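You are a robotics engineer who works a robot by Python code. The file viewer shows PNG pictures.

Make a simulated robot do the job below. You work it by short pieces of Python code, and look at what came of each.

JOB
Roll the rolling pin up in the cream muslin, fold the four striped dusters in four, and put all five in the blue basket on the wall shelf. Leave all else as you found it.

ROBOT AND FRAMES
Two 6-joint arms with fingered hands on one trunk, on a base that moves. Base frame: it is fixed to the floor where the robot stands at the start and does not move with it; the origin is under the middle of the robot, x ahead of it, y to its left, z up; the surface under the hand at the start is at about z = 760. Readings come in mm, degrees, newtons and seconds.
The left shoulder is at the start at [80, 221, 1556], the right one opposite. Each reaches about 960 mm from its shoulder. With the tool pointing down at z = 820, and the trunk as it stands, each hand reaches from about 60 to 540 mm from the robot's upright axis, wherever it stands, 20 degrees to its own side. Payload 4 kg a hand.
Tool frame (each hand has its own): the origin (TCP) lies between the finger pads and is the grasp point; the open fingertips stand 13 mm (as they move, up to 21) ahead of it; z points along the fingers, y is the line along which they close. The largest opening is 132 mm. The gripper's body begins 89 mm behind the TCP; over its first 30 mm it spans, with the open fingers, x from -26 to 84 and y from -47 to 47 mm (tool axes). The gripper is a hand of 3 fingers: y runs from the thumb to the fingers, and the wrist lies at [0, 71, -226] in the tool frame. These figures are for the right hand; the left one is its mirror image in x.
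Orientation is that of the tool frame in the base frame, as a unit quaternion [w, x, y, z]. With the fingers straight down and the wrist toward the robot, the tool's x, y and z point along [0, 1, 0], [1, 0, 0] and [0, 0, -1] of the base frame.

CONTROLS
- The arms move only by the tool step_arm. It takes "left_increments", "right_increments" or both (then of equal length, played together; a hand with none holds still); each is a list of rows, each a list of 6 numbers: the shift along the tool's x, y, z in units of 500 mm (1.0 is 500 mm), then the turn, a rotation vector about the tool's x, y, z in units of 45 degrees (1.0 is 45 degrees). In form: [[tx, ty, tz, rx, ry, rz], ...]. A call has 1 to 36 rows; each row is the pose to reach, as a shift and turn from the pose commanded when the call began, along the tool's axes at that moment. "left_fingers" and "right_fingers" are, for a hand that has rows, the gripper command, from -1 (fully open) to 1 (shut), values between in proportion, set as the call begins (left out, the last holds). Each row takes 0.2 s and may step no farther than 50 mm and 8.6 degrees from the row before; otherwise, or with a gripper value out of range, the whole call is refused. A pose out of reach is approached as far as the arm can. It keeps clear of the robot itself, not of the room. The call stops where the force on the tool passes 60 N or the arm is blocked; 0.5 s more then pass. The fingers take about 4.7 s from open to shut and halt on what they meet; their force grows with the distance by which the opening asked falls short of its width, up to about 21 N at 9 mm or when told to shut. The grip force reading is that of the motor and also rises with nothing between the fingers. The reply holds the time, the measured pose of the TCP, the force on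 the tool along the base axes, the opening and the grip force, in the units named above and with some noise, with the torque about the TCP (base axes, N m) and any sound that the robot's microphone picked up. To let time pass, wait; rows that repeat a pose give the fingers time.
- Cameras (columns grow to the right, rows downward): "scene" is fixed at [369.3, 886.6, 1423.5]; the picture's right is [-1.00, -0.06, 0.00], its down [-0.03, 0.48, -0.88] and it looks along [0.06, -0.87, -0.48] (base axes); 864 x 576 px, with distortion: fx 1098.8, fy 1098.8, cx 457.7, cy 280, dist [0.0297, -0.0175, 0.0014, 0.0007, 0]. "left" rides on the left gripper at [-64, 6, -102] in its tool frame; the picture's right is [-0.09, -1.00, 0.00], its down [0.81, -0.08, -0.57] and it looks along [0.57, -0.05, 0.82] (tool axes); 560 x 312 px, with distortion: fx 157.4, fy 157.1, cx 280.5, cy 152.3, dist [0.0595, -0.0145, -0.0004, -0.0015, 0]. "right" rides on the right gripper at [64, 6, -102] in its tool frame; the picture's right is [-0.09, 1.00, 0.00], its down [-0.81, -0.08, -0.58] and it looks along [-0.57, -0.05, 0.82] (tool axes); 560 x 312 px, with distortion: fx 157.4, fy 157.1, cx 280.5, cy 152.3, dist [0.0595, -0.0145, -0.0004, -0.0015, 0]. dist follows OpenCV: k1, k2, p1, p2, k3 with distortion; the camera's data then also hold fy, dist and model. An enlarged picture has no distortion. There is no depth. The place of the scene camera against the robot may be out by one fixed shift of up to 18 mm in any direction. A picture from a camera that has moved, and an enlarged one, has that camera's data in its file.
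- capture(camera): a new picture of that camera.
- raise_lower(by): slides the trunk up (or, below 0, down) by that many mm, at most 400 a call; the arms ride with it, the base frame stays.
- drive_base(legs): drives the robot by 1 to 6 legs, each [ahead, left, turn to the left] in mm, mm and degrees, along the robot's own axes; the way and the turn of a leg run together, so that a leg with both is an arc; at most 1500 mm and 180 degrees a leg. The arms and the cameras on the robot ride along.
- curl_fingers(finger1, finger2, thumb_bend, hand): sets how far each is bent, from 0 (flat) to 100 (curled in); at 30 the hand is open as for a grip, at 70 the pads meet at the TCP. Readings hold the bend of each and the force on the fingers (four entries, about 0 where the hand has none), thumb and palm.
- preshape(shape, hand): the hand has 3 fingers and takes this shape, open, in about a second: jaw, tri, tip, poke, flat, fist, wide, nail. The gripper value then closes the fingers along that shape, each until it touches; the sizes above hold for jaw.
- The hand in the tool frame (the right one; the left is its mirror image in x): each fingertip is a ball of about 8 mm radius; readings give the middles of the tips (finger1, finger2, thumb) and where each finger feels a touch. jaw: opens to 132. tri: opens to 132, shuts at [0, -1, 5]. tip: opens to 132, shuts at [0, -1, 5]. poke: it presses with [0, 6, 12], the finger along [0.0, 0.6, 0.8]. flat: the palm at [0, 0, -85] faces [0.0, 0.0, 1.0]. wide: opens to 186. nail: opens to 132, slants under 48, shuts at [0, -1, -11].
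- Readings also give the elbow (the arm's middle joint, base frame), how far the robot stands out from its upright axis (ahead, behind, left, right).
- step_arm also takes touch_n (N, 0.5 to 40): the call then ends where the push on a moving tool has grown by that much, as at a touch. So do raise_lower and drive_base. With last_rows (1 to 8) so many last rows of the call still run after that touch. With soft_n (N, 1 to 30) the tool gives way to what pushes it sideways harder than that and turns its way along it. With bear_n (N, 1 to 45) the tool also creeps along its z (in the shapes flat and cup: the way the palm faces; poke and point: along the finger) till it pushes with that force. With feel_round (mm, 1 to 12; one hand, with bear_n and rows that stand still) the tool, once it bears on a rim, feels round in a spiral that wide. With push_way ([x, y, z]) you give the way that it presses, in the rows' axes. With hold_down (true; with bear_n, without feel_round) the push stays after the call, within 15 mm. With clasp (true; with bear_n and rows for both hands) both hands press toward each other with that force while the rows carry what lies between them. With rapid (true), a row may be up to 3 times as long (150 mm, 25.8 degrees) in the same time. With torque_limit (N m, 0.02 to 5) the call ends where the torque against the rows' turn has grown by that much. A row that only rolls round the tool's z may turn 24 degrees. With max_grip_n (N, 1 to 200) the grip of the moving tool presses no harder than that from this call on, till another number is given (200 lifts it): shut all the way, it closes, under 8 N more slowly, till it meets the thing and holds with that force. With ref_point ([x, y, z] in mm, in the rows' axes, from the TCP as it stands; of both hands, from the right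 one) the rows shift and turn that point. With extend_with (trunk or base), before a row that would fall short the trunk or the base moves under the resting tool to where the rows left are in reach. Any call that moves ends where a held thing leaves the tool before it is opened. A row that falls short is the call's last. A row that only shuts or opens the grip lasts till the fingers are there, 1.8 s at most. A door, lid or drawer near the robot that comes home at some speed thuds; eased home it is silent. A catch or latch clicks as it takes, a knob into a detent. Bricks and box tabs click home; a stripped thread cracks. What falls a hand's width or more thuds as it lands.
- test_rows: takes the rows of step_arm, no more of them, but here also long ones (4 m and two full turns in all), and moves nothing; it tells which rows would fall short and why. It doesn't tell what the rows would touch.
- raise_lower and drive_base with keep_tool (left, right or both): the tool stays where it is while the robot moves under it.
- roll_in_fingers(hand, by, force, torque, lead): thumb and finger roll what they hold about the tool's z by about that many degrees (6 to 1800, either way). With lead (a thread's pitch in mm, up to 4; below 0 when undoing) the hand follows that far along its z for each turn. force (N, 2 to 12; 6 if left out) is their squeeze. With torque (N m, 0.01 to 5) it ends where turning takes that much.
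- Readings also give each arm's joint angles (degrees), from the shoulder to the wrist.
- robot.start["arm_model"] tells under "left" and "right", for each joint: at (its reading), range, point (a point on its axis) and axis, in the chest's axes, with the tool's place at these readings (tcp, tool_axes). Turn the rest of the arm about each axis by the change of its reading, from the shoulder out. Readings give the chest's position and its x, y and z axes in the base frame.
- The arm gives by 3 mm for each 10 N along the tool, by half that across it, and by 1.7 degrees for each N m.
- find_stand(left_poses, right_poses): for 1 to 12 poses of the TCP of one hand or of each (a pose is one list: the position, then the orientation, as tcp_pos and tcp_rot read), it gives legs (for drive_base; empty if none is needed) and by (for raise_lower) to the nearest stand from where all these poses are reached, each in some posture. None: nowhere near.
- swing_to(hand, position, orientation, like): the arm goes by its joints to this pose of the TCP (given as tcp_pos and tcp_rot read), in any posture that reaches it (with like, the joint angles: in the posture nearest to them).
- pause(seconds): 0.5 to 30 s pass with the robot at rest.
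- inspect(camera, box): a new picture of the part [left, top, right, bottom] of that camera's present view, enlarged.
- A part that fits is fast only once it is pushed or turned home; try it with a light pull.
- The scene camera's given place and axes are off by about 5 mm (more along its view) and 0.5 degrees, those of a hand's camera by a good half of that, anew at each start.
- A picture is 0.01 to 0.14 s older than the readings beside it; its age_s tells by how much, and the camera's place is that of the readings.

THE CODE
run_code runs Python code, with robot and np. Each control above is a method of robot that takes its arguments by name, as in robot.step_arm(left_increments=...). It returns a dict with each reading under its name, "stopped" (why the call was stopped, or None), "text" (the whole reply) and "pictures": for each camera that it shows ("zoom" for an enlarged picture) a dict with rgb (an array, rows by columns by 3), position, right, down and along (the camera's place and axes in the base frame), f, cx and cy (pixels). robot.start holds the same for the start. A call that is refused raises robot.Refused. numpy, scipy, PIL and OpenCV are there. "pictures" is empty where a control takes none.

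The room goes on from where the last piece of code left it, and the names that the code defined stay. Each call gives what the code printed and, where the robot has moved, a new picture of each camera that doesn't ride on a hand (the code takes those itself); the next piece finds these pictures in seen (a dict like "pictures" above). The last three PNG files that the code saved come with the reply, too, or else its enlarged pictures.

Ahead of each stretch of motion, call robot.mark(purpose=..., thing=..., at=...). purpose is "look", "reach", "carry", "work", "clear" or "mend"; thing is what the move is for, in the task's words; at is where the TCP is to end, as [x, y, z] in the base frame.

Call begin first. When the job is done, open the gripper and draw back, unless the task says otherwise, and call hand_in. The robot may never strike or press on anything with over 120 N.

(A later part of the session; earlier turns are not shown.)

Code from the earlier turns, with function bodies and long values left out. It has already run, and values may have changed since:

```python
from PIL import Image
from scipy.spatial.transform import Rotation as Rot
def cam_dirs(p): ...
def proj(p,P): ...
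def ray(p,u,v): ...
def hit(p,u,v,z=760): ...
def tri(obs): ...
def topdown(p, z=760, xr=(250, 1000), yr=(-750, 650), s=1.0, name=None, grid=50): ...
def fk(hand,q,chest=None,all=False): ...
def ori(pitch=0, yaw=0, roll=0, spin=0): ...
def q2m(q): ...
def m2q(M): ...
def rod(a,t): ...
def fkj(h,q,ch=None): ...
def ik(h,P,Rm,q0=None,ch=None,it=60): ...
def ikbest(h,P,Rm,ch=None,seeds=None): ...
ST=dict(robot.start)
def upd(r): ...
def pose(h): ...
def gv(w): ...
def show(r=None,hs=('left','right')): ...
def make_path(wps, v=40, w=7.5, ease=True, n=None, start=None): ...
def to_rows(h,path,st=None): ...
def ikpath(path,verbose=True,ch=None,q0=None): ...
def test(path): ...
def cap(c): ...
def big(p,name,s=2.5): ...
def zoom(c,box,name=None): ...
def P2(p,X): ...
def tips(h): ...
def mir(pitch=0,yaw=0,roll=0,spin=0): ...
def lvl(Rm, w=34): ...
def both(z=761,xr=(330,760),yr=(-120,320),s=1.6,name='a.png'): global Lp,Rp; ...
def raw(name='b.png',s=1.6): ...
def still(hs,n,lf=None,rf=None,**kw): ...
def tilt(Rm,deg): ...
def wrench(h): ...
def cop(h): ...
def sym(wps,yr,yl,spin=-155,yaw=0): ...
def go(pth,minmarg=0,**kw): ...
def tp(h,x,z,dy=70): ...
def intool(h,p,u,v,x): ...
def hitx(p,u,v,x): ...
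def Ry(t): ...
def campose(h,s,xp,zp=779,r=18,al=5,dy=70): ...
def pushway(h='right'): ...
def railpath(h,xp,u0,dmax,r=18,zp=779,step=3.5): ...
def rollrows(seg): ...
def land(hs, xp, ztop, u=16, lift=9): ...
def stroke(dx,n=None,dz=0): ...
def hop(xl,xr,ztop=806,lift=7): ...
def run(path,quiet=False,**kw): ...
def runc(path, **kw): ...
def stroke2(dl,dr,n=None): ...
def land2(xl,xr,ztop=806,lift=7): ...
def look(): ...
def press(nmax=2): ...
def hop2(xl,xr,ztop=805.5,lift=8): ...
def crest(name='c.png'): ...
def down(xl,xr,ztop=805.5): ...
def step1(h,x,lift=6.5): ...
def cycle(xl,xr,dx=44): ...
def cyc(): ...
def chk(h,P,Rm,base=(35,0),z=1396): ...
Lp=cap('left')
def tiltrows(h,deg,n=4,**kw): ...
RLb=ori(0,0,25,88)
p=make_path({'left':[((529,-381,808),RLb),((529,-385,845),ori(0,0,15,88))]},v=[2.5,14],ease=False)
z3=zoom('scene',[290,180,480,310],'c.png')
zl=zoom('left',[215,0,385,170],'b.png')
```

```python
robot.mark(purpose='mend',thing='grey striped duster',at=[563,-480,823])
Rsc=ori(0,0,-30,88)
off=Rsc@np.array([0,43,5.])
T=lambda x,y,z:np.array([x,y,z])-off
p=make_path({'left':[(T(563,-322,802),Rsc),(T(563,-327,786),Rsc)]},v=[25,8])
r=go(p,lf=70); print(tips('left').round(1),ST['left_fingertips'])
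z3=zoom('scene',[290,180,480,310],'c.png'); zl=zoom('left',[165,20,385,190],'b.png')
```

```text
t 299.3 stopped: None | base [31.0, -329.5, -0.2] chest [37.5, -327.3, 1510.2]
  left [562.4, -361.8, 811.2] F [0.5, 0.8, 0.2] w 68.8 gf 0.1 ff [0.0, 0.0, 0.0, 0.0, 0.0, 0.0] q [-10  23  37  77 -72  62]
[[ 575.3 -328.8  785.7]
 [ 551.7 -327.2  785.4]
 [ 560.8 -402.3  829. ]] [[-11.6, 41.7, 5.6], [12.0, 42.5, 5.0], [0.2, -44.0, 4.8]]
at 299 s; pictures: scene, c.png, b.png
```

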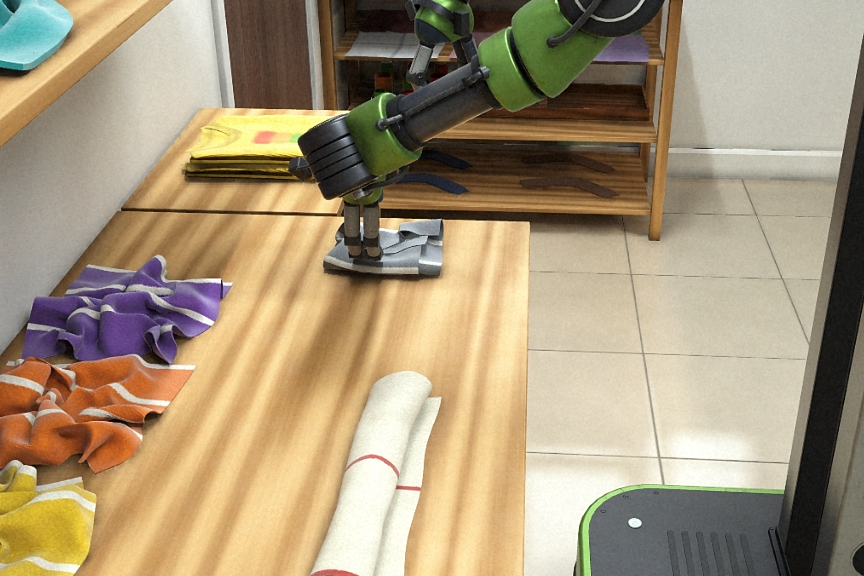

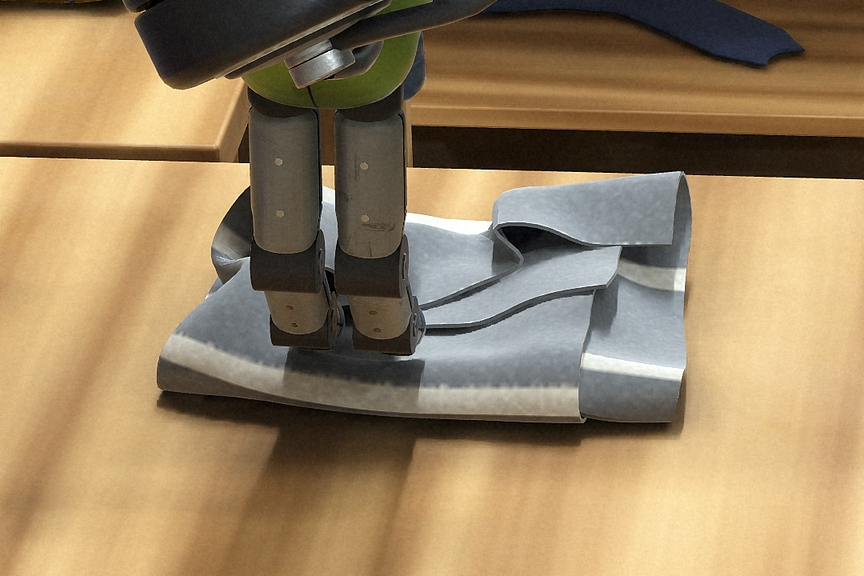

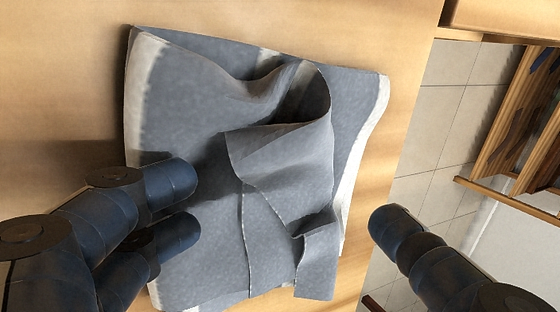

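```python
p=make_path({'left':[(T(565,-342,782),Rsc),(T(566,-372,783),Rsc),(T(566,-405,792),Rsc)]},v=10)
r=go(p); print(tips('left').round(1))
z3=zoom('scene',[290,180,480,310],'c.png'); zl=zoom('left',[125,20,385,190],'b.png')
```

```text
t 302.3 stopped: None | base [31.0, -329.5, -0.2] chest [37.4, -327.6, 1510.2]
  left [563.6, -439.6, 817.9] F [0.3, 1.0, -0.2] w 68.8 gf 0.0 ff [0.0, 0.0, 0.0, 0.0, 0.1, 0.1] q [-19  28  29  82 -64  61]
[[ 576.5 -406.6  792.4]
 [ 552.9 -404.9  792.2]
 [ 562.  -480.1  835.7]]
at 302 s; pictures: scene, c.png, b.png
```

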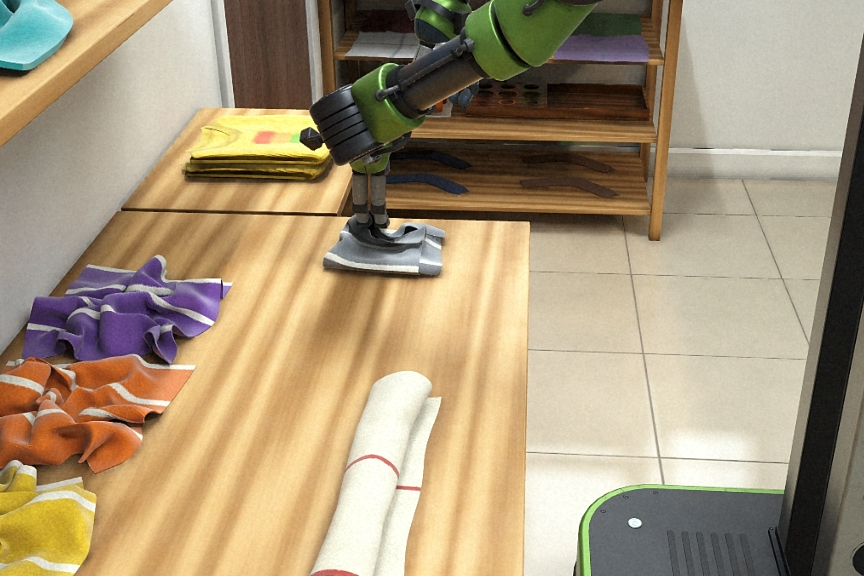

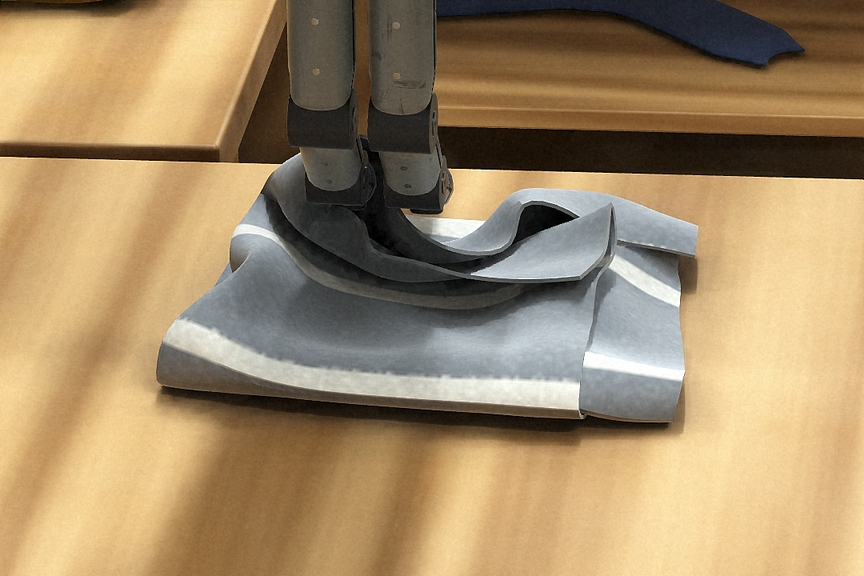

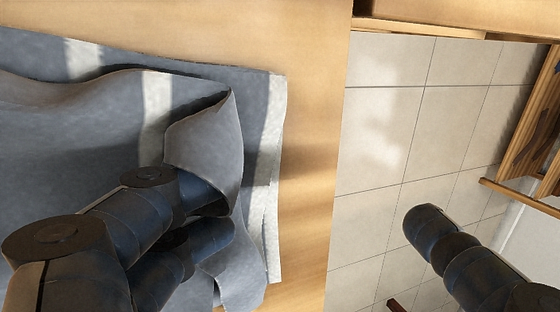

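```python
p=make_path({'left':[(T(566,-428,798),Rsc),(T(566,-452,800),Rsc)]},v=9)
r=go(p); print(tips('left').round(1))
z3=zoom('scene',[290,180,480,310],'c.png'); zl=zoom('left',[85,20,345,190],'b.png')
```

```text
t 304.5 stopped: None | base [31.0, -329.5, -0.2] chest [37.6, -327.9, 1510.2]
  left [564.4, -486.7, 825.8] F [-0.3, 0.9, -0.4] w 68.8 gf 0.1 ff [0.1, 0.1, 0.0, 0.1, 0.0, 0.0] q [-24  36  16  87 -60  55]
[[ 577.9 -452.7  800.3]
 [ 554.1 -452.1  799.9]
 [ 562.4 -527.1  843.7]]
at 305 s; pictures: scene, c.png, b.png
```

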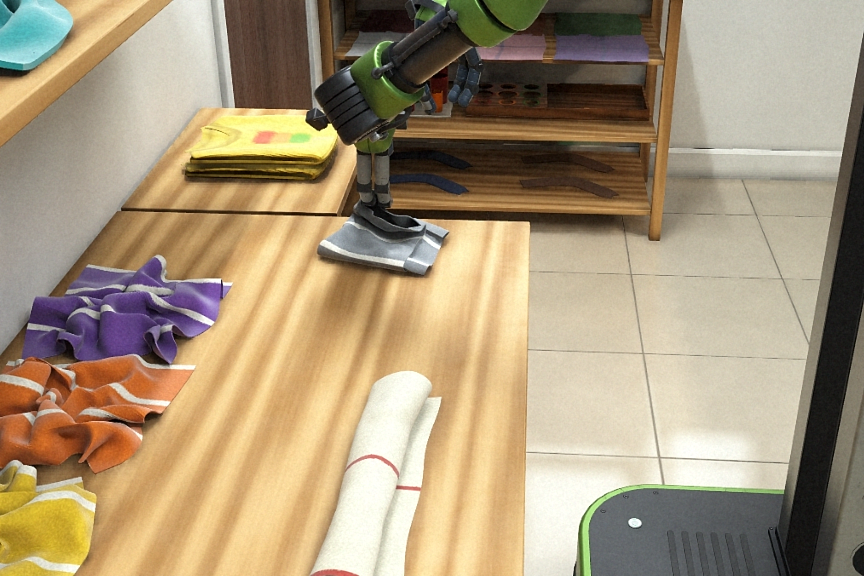

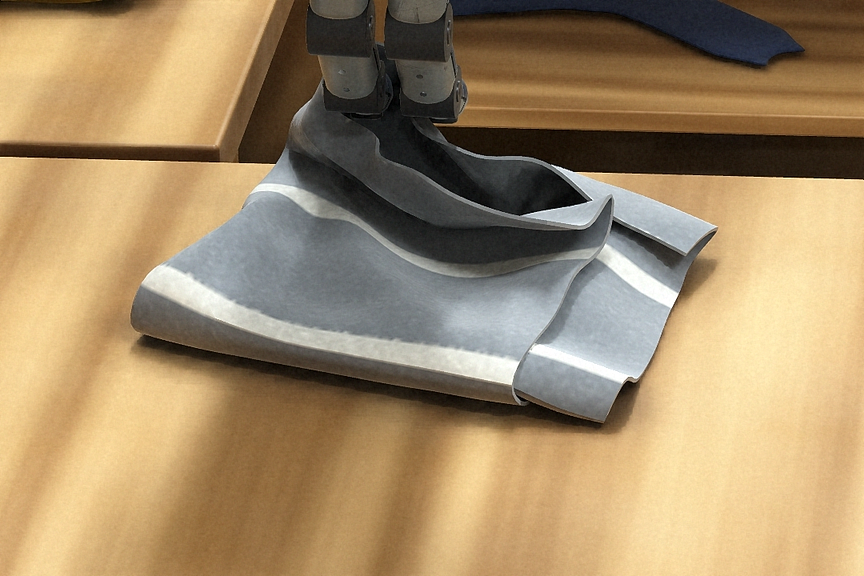

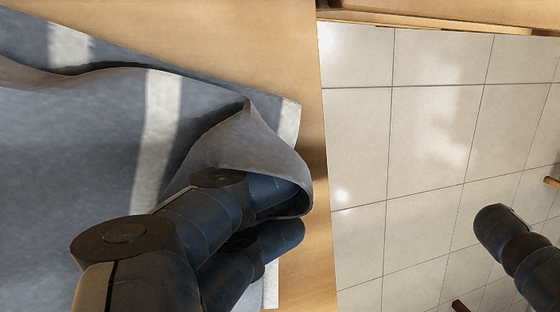

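```python
Tt=lambda Rm,x,y,z:np.array([x,y,z])-Rm@np.array([0,43,5.])
Ra=ori(0,0,-12,88); Rb=ori(0,0,6,88)
p=make_path({'left':[(Tt(Ra,566,-451,806),Ra),(Tt(Rb,566,-450,826),Rb)]},v=9,w=6)
r=go(p); print(tips('left').round(1))
z3=zoom('scene',[290,170,480,300],'c.png'); Lp=cap('left'); big(Lp,'b.png')
```

```text
t 307.0 stopped: None | base [31.0, -329.5, -0.2] chest [37.7, -328.7, 1510.6]
  left [564.4, -493.4, 826.5] F [0.1, 0.1, -1.0] w 68.8 gf 0.0 ff [0.0, 0.0, 0.0, 0.1, 0.1, 0.0] q [-37  47  10  42 -43  97]
[[ 577.7 -450.9  826.1]
 [ 554.  -450.2  825.9]
 [ 562.6 -536.6  817.2]]
at 307 s; pictures: scene, c.png, b.png
```

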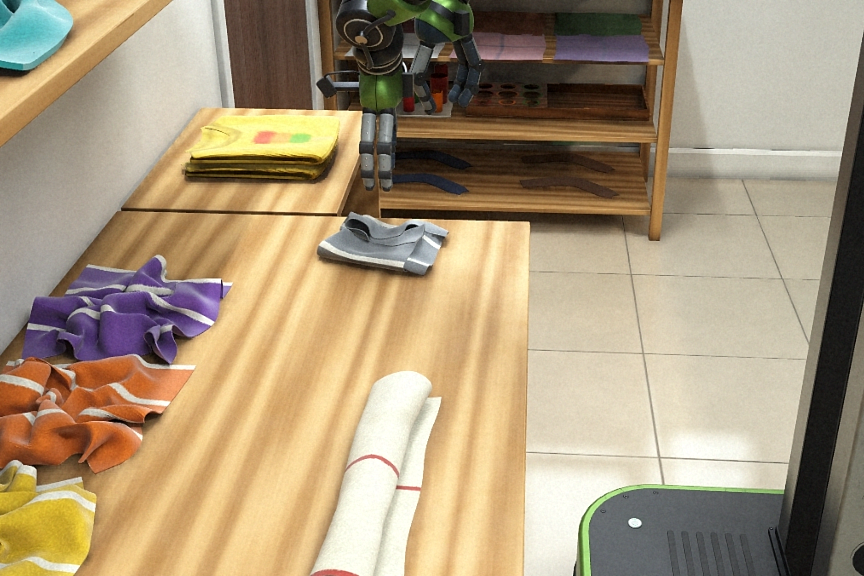

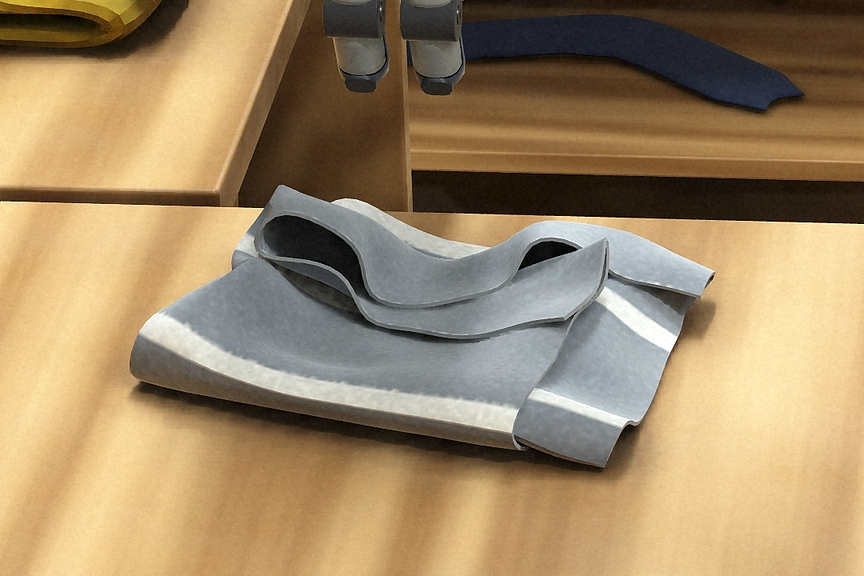

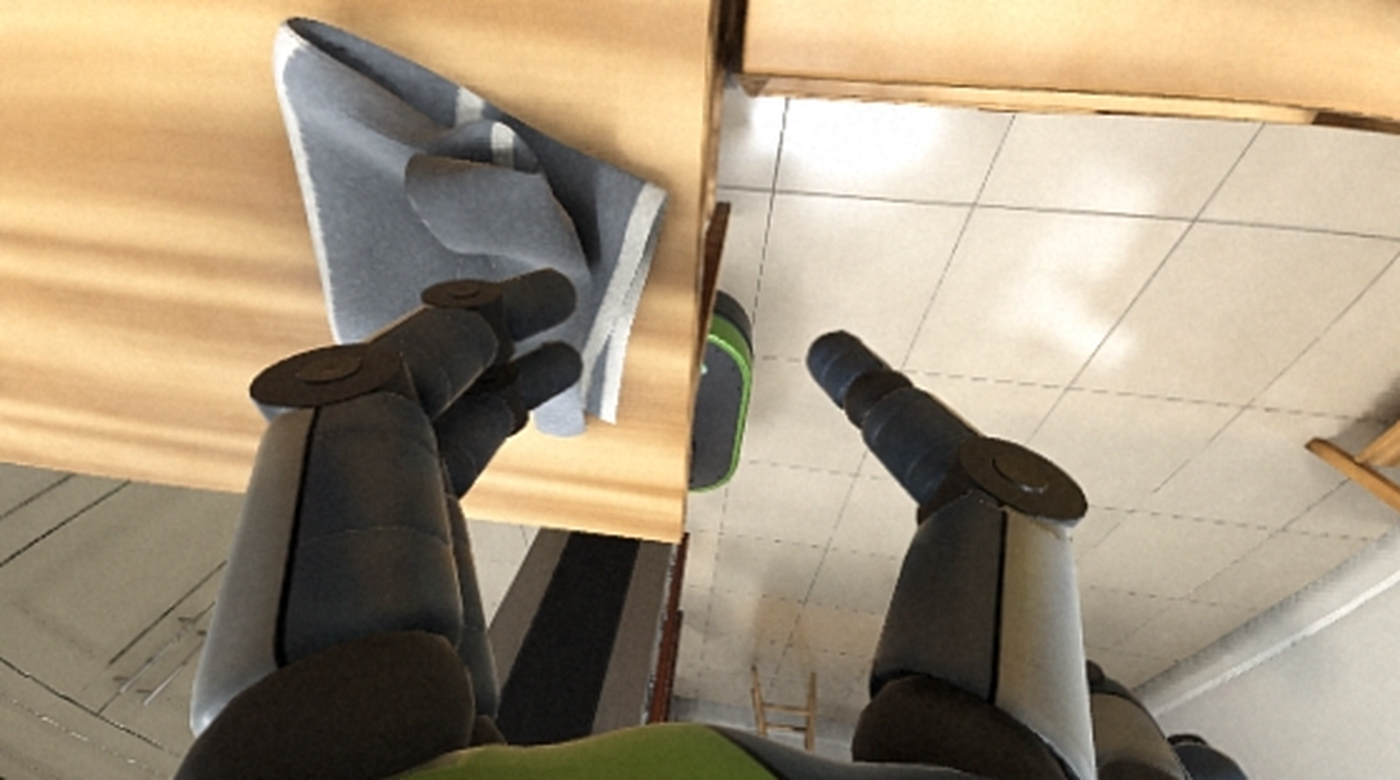

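```python
topdown(Lp,780,(440,680),(-500,-290),3.5,'a.png')
zl=zoom('left',[95,0,285,190],'b.png')
Image.fromarray(topdown(z3,775,(440,680),(-500,-290),3.5)).save('c.png')
```

```text
at 307 s; pictures: a.png, b.png, c.png
```

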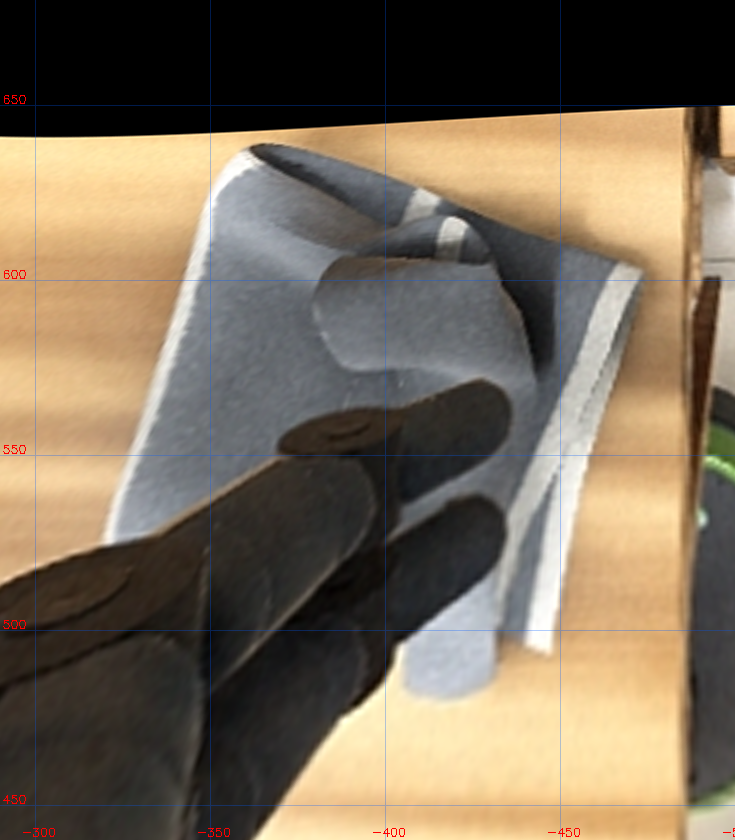

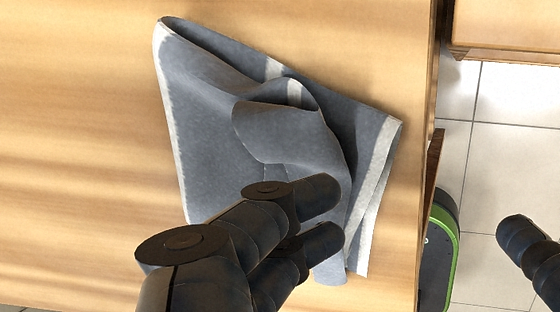

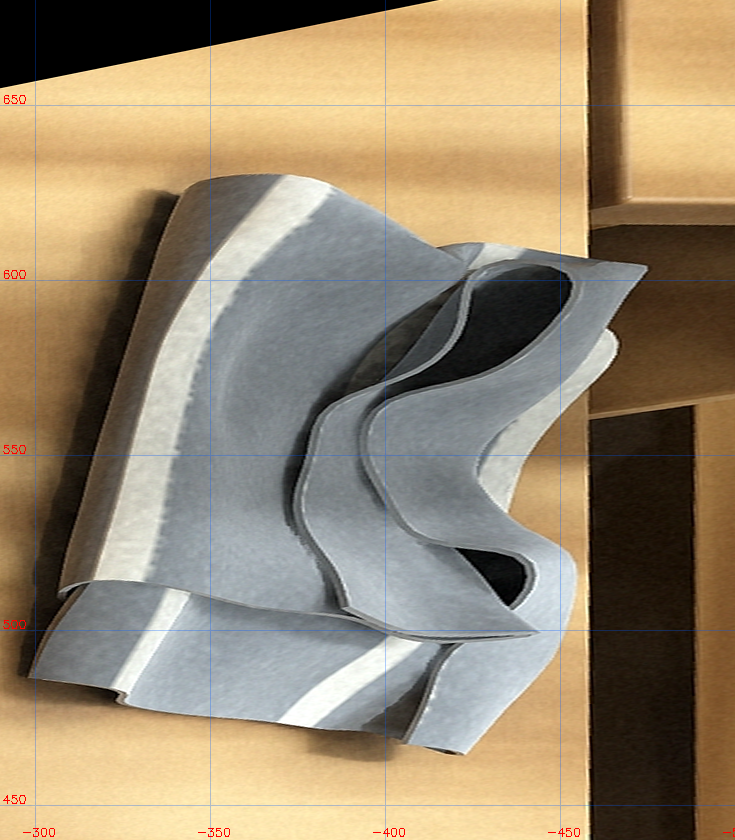

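```python
robot.mark(purpose='mend',thing='grey striped duster',at=[560,-455,815])
Rsc=ori(0,-12,-30,90)
T=lambda x,y,z:Tt(Rsc,x,y,z)
Rm_=ori(0,-6,-14,89)
p=make_path({'left':[(Tt(Rm_,575,-385,828),Rm_),(T(583,-345,802),Rsc),(T(580,-358,784),Rsc)]},v=[24,20,9])
r=go(p,quiet=True); print(tips('left').round(1))
z3=zoom('scene',[290,170,480,300],'a.png')
p=make_path({'left':[(T(574,-390,784),Rsc)]},v=8)
r=go(p); print(tips('left').round(1))
z3=zoom('scene',[290,170,480,300],'c.png'); zl=zoom('left',[125,20,385,190],'b.png')
```

```text
left rows 10 min margin -23 at 3 max err 20.1 max dq 18 q_end [-13  42   3  76 -74  47] wrist end [ 593. -219.  987.] wrist xmax [ 607. -220. 1001.]
left hand would fall short: row 7, 8, 9, 10 (row 7: the arm is stretched; short by 4.0 mm and 2.0 degrees; the last pose is in reach with the trunk moved by -100.0 mm; with extend_with the robot looks for a place from which the rows are in reach)
left fingertips at the last pose, as now bent (base frame): [[591.0, -360.0, 784.0], [568.0, -355.0, 785.0], [564.0, -431.0, 829.0]]
Traceback (most recent call last):
  File "code108", line 6, in <module>
    r=go(p,quiet=True); print(tips('left').round(1))
  File "code30", line 6, in go
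    ikpath(pth); print(t); raise RuntimeError('not in reach')
                           ^^^^^^^^^^^^^^^^^^^^^^^^^^^^^^^^^^
RuntimeError: not in reach
at 307 s; pictures: scene
```

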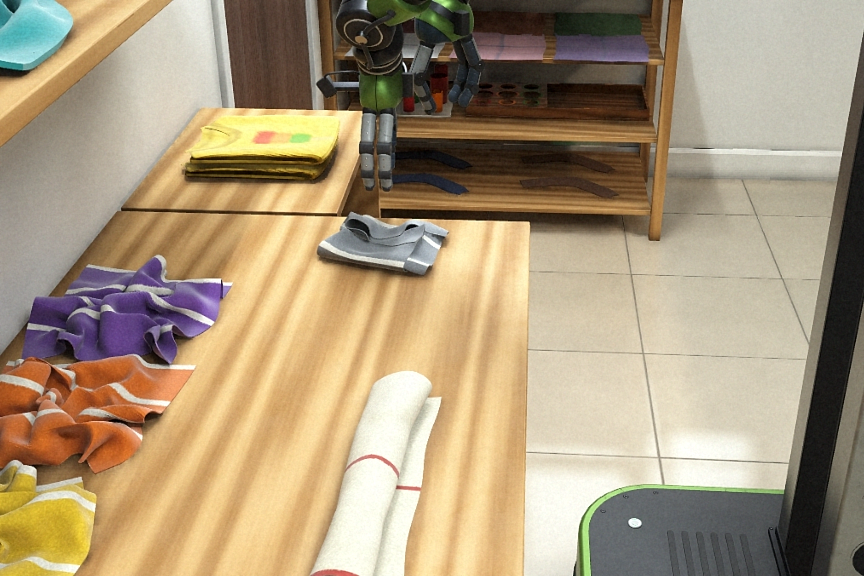

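```python
r=upd(robot.raise_lower(by=-130,keep_tool='both')); show(r)
p=make_path({'left':[(Tt(Rm_,575,-385,828),Rm_),(T(583,-345,802),Rsc),(T(580,-358,784),Rsc),(T(574,-390,784),Rsc)]},v=[24,20,9,8])
r=go(p); print(tips('left').round(1))
z3=zoom('scene',[290,170,480,300],'c.png'); zl=zoom('left',[125,20,385,190],'b.png')
```

```text
t 308.8 stopped: None | base [31.0, -329.5, -0.2] chest [37.7, -328.5, 1506.0]
  left [564.8, -493.8, 826.5] F [0.5, 0.1, -0.8] w 68.8 gf 0.0 ff [0.0, 0.0, 0.0, 0.1, 0.0, 0.0] q [-37  50   2  44 -41  94]
  right [489.7, -620.1, 885.6] F [0.3, 0.1, -0.1] w 36.6 gf 0.0 ff [0.1, 0.1, 0.0, 0.0, 0.0, 0.1] q [ 20  -6  99  36 -77 112]
left rows 14 min margin -25 at 3 max err 17.6 max dq 17 q_end [-17  44   0  79 -71  46] wrist end [ 586. -250.  987.] wrist xmax [ 608. -218.  999.]
left hand would fall short: row 1, 2, 3, 4, 5, 6, 7, 8, 9, 10, 11, 12, 13, 14 (row 1: joint 3 at its end (1 is at the shoulder); short by 9.0 mm and 2.0 degrees; the last pose is in reach with the trunk moved by -100.0 mm; with extend_with the robot looks for a place from which the rows are in reach)
left fingertips at the last pose, as now bent (base frame): [[585.0, -392.0, 784.0], [562.0, -387.0, 785.0], [558.0, -463.0, 829.0]]
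Traceback (most recent call last):
  File "code109", line 3, in <module>
    r=go(p); print(tips('left').round(1))
  File "code30", line 6, in go
    ikpath(pth); print(t); raise RuntimeError('not in reach')
                           ^^^^^^^^^^^^^^^^^^^^^^^^^^^^^^^^^^
RuntimeError: not in reach
at 309 s; pictures: scene
```

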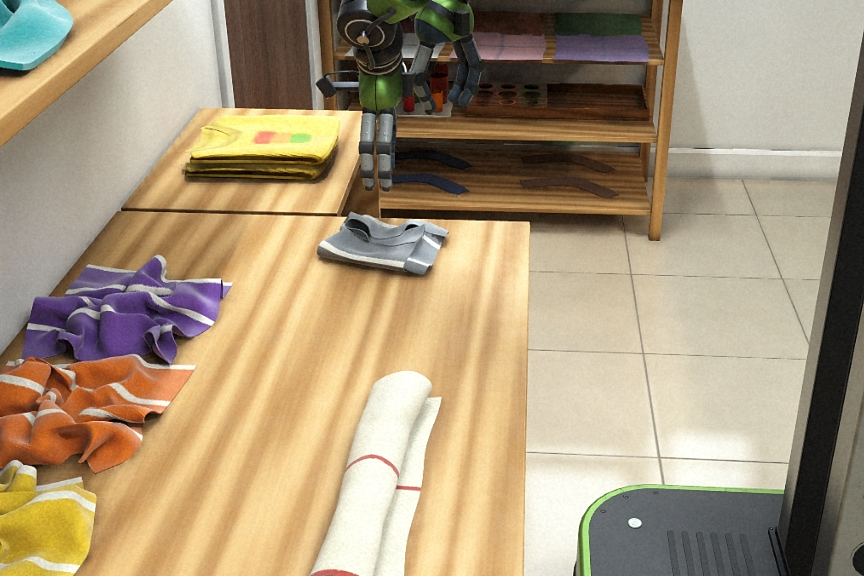

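```python
def quat(Rm):
    x,y,z,w=Rot.from_matrix(Rm).as_quat(); return [float(w),float(x),float(y),float(z)]
Pst=T(583,-345,805)+np.array([0,0,110.])
print(Pst,chk('left',Pst,Rsc,base=(31,-329.5),z=1506))
ch={'p':np.array([37.7,-328.5,1506]),'R':np.eye(3)}
b=ikbest('left',Pst,Rsc,ch=ch); print(b[0].round(0),b[2])
```

```text
[ 575.77733657 -378.97995985  940.83012702] 26 [ -11   22   63 -110   89  -96]
[ -12.   21.    0.   63. -110.   89.  -95.] 26.427109036606453
at 309 s; pictures: none, as the robot has not moved
```

```python
like=[-12.,21.,0.,63.,70.,-89.,85.]
r=upd(robot.swing_to(hand='left',position=[float(v) for v in Pst],orientation=quat(Rsc),like=like)); show(r)
```

```text
t 311.1 stopped: None | base [31.0, -329.5, -0.2] chest [37.2, -327.3, 1505.3]
  left [575.5, -378.8, 940.9] F [0.6, 0.9, -0.4] w 68.8 gf 0.0 ff [0.0, 0.0, 0.0, 0.0, 0.1, 0.1] q [-11  20  65  70 -89  86]
  right [489.7, -619.6, 885.8] F [0.3, 0.2, -0.1] w 36.6 gf 0.0 ff [0.0, 0.0, 0.2, 0.1, 0.0, 0.0] q [ 20  -6  99  36 -77 112]
at 311 s; pictures: scene
```

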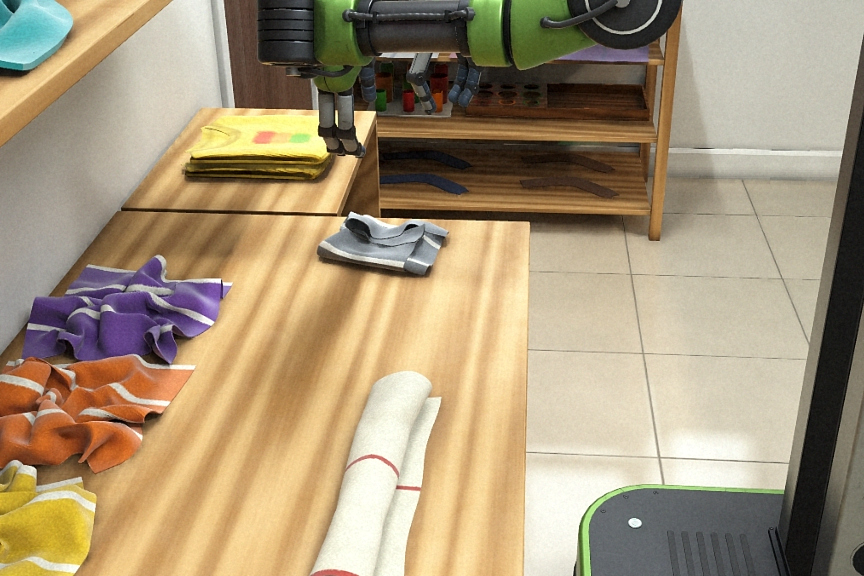

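```python
r=upd(robot.raise_lower(by=-110)); show(r); print(tips('left').round(1))
p=make_path({'left':[(T(580,-358,784),Rsc),(T(574,-390,784),Rsc)]},v=[10,8])
r=go(p); print(tips('left').round(1))
z3=zoom('scene',[290,170,480,300],'c.png'); zl=zoom('left',[125,20,385,190],'b.png')
```

```text
t 313.2 stopped: None | base [31.0, -329.5, -0.2] chest [37.0, -327.3, 1395.7]
  left [574.9, -378.4, 831.7] F [0.0, 0.9, -0.8] w 68.8 gf 0.0 ff [0.1, 0.1, 0.1, 0.1, 0.1, 0.1] q [-11  20  65  70 -89  86]
  right [489.5, -619.4, 776.4] F [0.3, -0.1, 0.1] w 36.6 gf 0.1 ff [0.0, 0.0, 0.0, 0.0, 0.0, 0.0] q [ 20  -6  99  36 -77 112]
[[ 593.5 -347.   806.2]
 [ 570.2 -342.3  806.2]
 [ 566.4 -418.   849.4]]
t 315.4 stopped: None | base [31.0, -329.5, -0.2] chest [37.2, -327.5, 1395.6]
  left [567.4, -424.6, 809.1] F [0.8, 1.1, -0.4] w 68.8 gf 0.0 ff [0.0, 0.0, 0.0, 0.0, 0.0, 0.0] q [-17  22  59  71 -82  83]
[[ 586.  -393.2  783.6]
 [ 562.7 -388.5  783.6]
 [ 558.9 -464.2  826.8]]
at 315 s; pictures: scene, c.png, b.png
```

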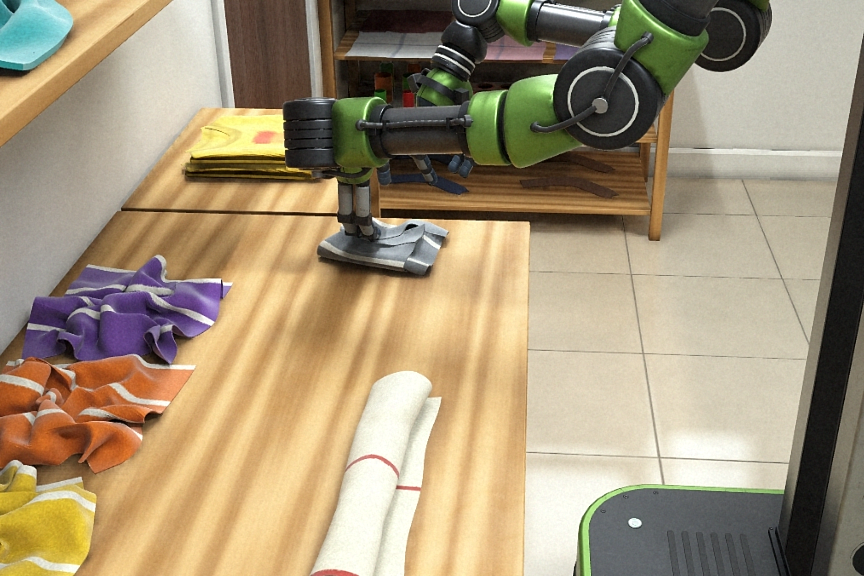

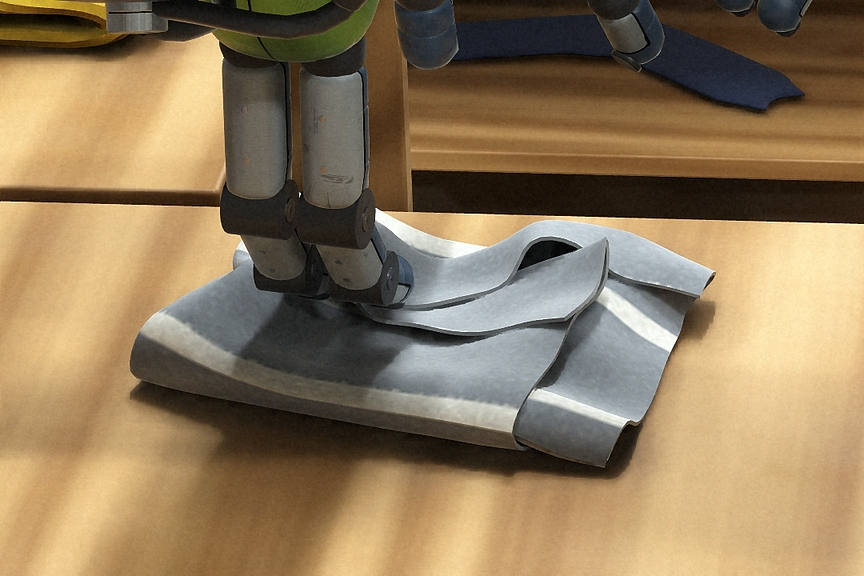

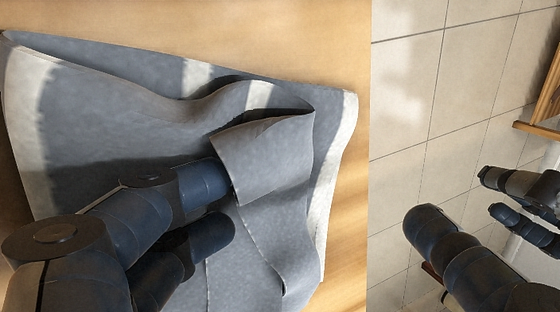

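```python
zl2=zoom('left',[195,75,295,155],'b.png')
Rp=cap('right'); 
uv=proj(Rp,np.array([[560,-410,780.]]))[0]; print(uv)
zr=zoom('right',[max(0,int(uv[0])-60),max(0,int(uv[1])-40),int(uv[0])+60,int(uv[1])+40],'a.png')
z3=zoom('scene',[320,195,440,275],'c.png')
```

```text
[110.1094663  234.88783187]
at 315 s; pictures: b.png, a.png, c.png
```

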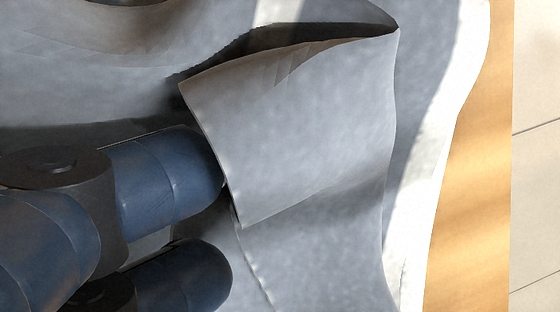

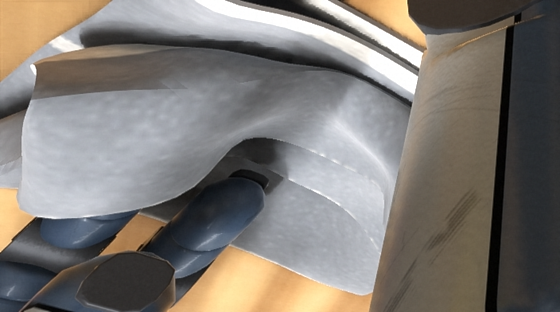

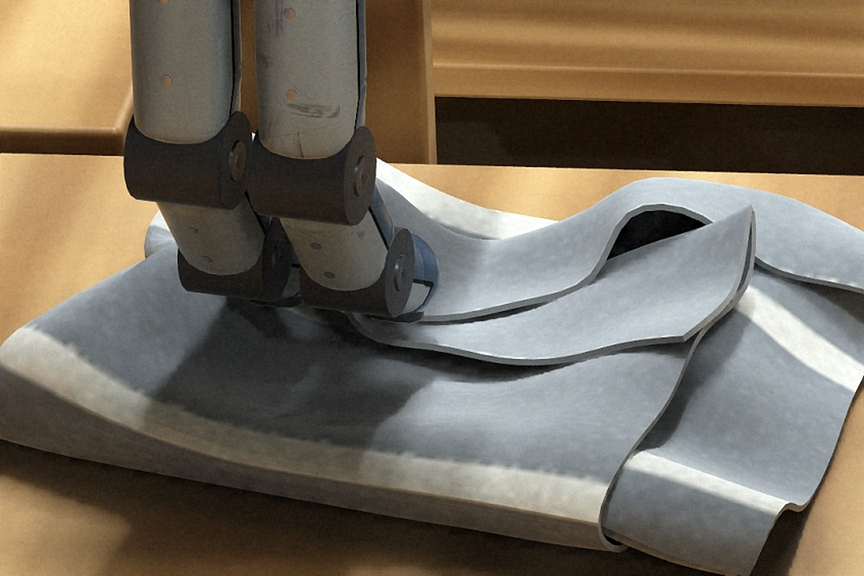

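```python
robot.mark(purpose='clear',thing='grey striped duster',at=[640,-245,870])
p=make_path({'left':[(T(579,-365,790),Rsc),((595,-345,850),ori(0,-6,-18,98)),((650,-240,865),ori(0,0,0,135))],
             'right':[((495,-615,800),ori(0,0,0,-135)),((520,-580,860),ori(0,0,0,-138)),((650,-450,865),ori(0,0,0,-150))]},v=[16,30,36])
ikpath(p)
r=go(p,lf=34,rf=30,quiet=True)
robot.mark(purpose='reach',thing='purple striped duster',at=[650,-315,865])
r=upd(robot.drive_base(legs=[[0,135,0]])); show(r)
both(765,(560,940),(-400,20),2.0); raw()
z3=zoom('scene',[10,230,260,390],'c.png')
```

```text
left rows 13 min margin 29 at 12 max err 0.1 max dq 8 q_end [ -9  18  85  23 -70 143] wrist end [ 600. -190. 1091.] wrist xmax [ 606. -227.  981.]
right rows 13 min margin 16 at 12 max err 0.0 max dq 6 q_end [ -8  16  88  16 -67 156] wrist end [ 589. -485. 1091.] wrist xmax [ 589. -485. 1091.]
t 321.1 stopped: None | base [33.5, -193.8, -0.1] chest [39.2, -191.3, 1395.6]
  left [651.6, -105.2, 863.8] F [0.5, 0.1, -0.5] w 33.1 gf 0.0 ff [0.0, 0.0, 0.0, 0.0, 0.0, 0.1] q [-10  17  86  24 -70 143]
  right [651.5, -315.6, 864.7] F [0.1, 0.0, 0.6] w 29.1 gf 0.0 ff [0.1, 0.0, 0.1, 0.1, 0.0, 0.0] q [ -8  16  89  16 -67 156]
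at 321 s; pictures: scene, a.png, b.png, c.png
```

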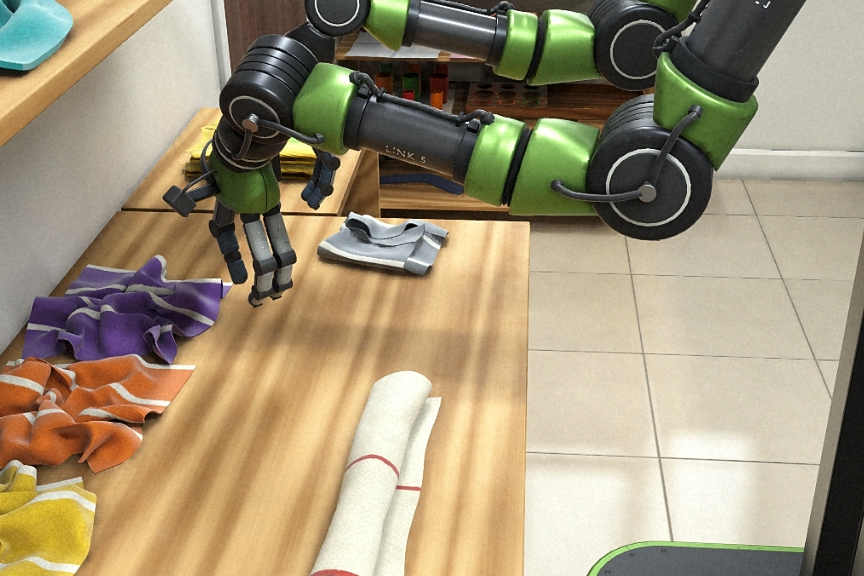

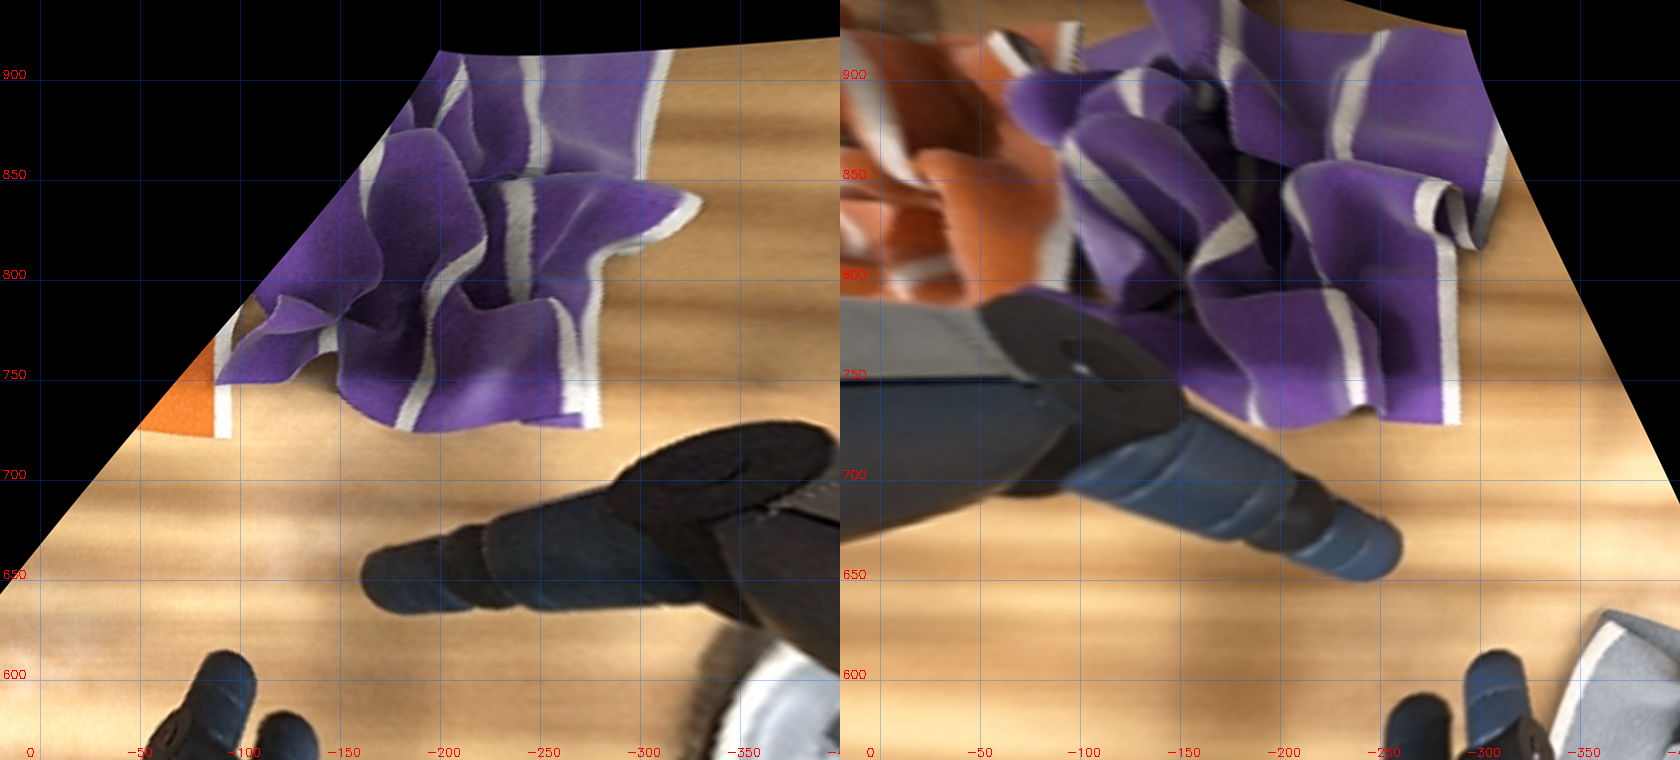

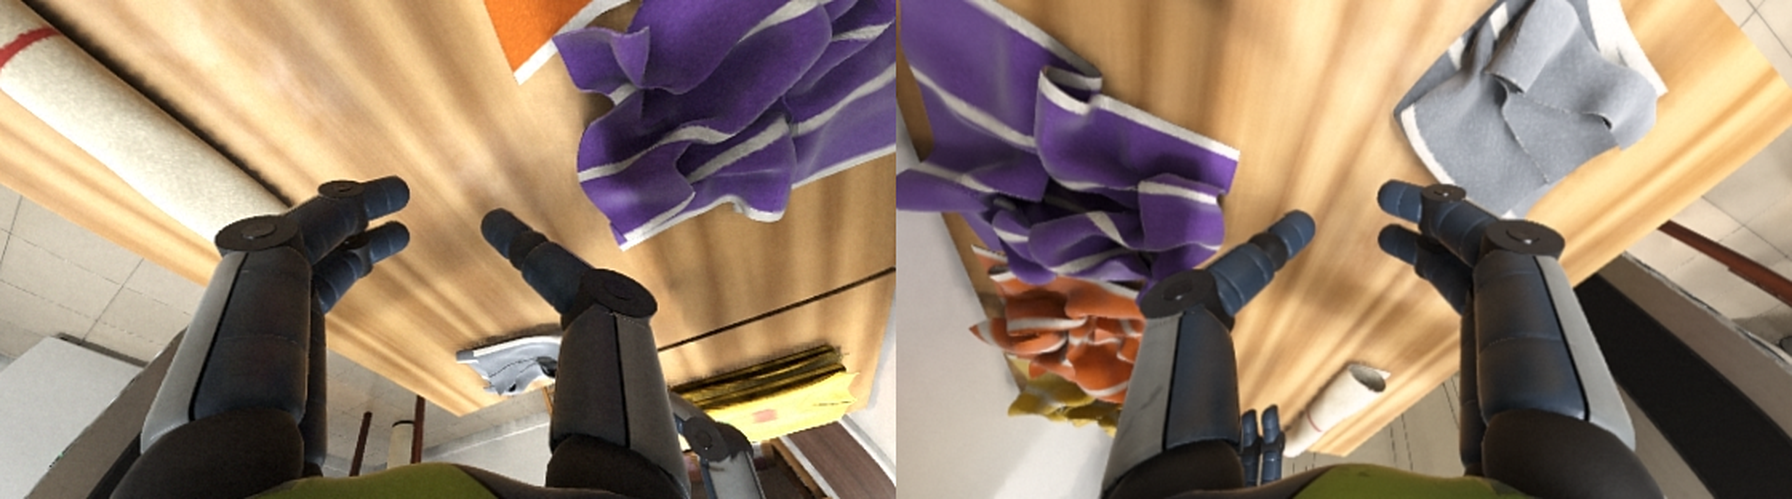

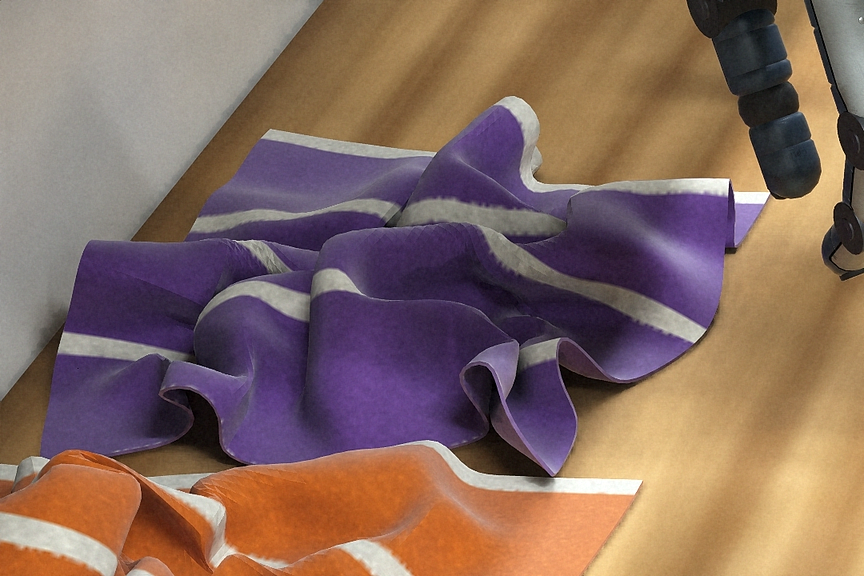

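```python
zl=zoom('left',[320,0,440,90],'a.png')
zs=zoom('scene',[120,310,220,380],'c.png')
zr=zoom('right',[130,70,250,160],'b.png')
```

```text
at 321 s; pictures: a.png, c.png, b.png
```

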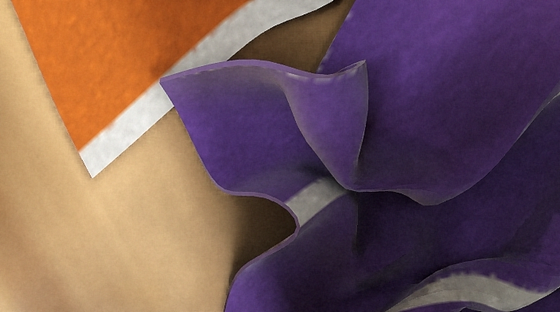

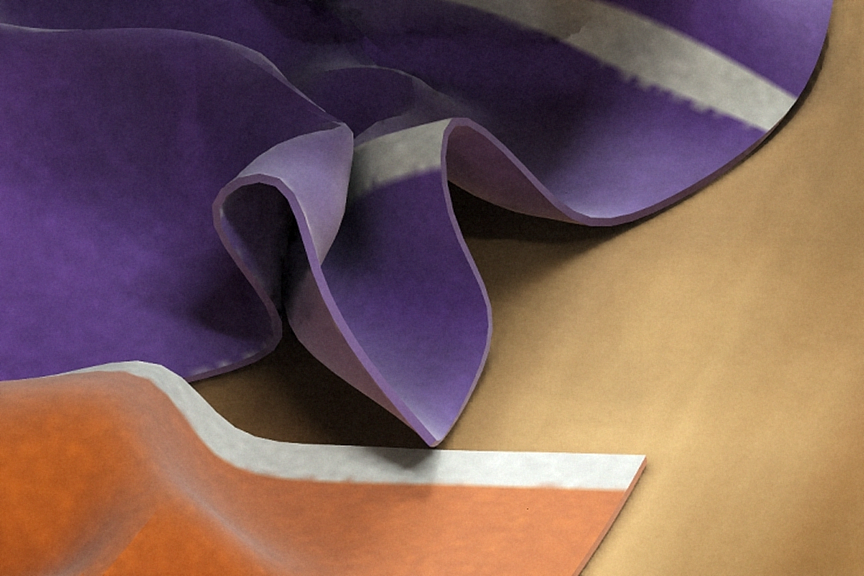

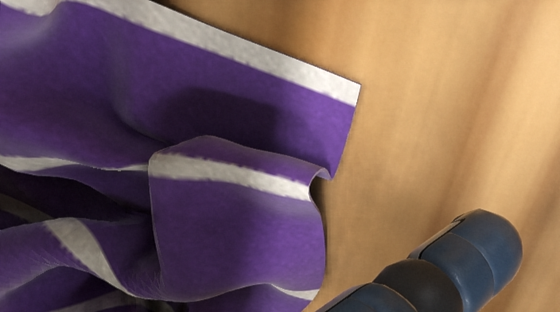

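```python
A=hit(zl,93,177,762.5); Bs=hit(zs,645,456,762.5); print(A,Bs)
def shifted(p,d):
    q=dict(p); q['position']=np.array(p['position'])+d; return q
zs2=shifted(zs,A-Bs)
for nm,a,b in (('tip',(161,81),(435,444)),('wall top',(285,72),(322,280)),('arch',(364,61),(250,178)),('near edge low',(226,193),(490,325)),('near arch',(298,225),(460,120)),('crest back',(356,191),(348,126))):
    P,e=tri([(zl,*a),(zs2,*b)]); print(nm,P.round(1),np.round(e,1))
print('right corner',hit(zr,361,86,762.5),'fold foot',hit(zr,331,177,762.5), 'left cam',hit(Lp,622/1.6,249/1.6,762.5))
print('orange corner by right cam?',proj(Rp,A[None]))
```

```text
[722.01665392 -96.47608219 762.5       ] [ 718.33955728 -100.61912808  762.5       ]
tip [746.9 -87.6 769.1] [0. 0.]
wall top [ 766.1 -103.5  784.3] [1.1 1.1]
arch [ 776.2 -110.1  795.7] [1. 1.]
near edge low [ 751.5 -126.5  762.8] [0.2 0.2]
near arch [ 755.9 -137.7  788.5] [0.1 0.1]
crest back [ 772.9 -141.5  784.5] [0.1 0.1]
right corner [ 727.45793596 -288.38628431  762.5       ] fold foot [ 730.86908074 -247.88955973  762.5       ] left cam [ 727.5801024  -280.68784355  762.5       ]
orange corner by right cam? [[196.64830148 190.94405835]]
at 321 s; pictures: none, as the robot has not moved
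```

```python
RpL=ori(10,0,0,90); RpR=tilt(ori(0,0,0,-160),0.0)
for z in (1350,1335): print(chk('left',(760,-106,780),RpL,base=(33.5,-193.8),z=z),chk('right',(741,-274,775),RpR,base=(33.5,-193.8),z=z))
r=upd(robot.raise_lower(by=-50))
robot.mark(purpose='reach',thing='purple striped duster',at=[741,-274,776])
p=make_path({'left':[((755,-105,812),RpL)],'right':[((738,-277,810),RpR)]},v=30)
r=go(p,lf=24)
both(765,(660,860),(-340,-40),2.8); raw()
```

```text
35 [ -6  42  38  41 -71  81] 3 [-12  32  55   7 -48 169]
40 [ -6  41  43  41 -74  84] 2 [-12  32  58   7 -51 169]
t 324.4 stopped: None | base [33.4, -194.0, -0.2] chest [40.2, -193.1, 1346.0]
  left [755.0, -104.9, 811.0] F [-0.2, 0.0, 0.0] w 24.3 gf 0.1 ff [0.1, 0.0, 0.1, 0.1, 0.1, 0.0] q [ -6  37  53  40 -79  88]
  right [737.9, -277.0, 809.5] F [-0.3, 0.2, 0.2] w 29.1 gf 0.1 ff [0.0, 0.1, 0.0, 0.0, 0.1, 0.0] q [-12  30  66   7 -56 170]
at 324 s; pictures: scene, a.png, b.png
```

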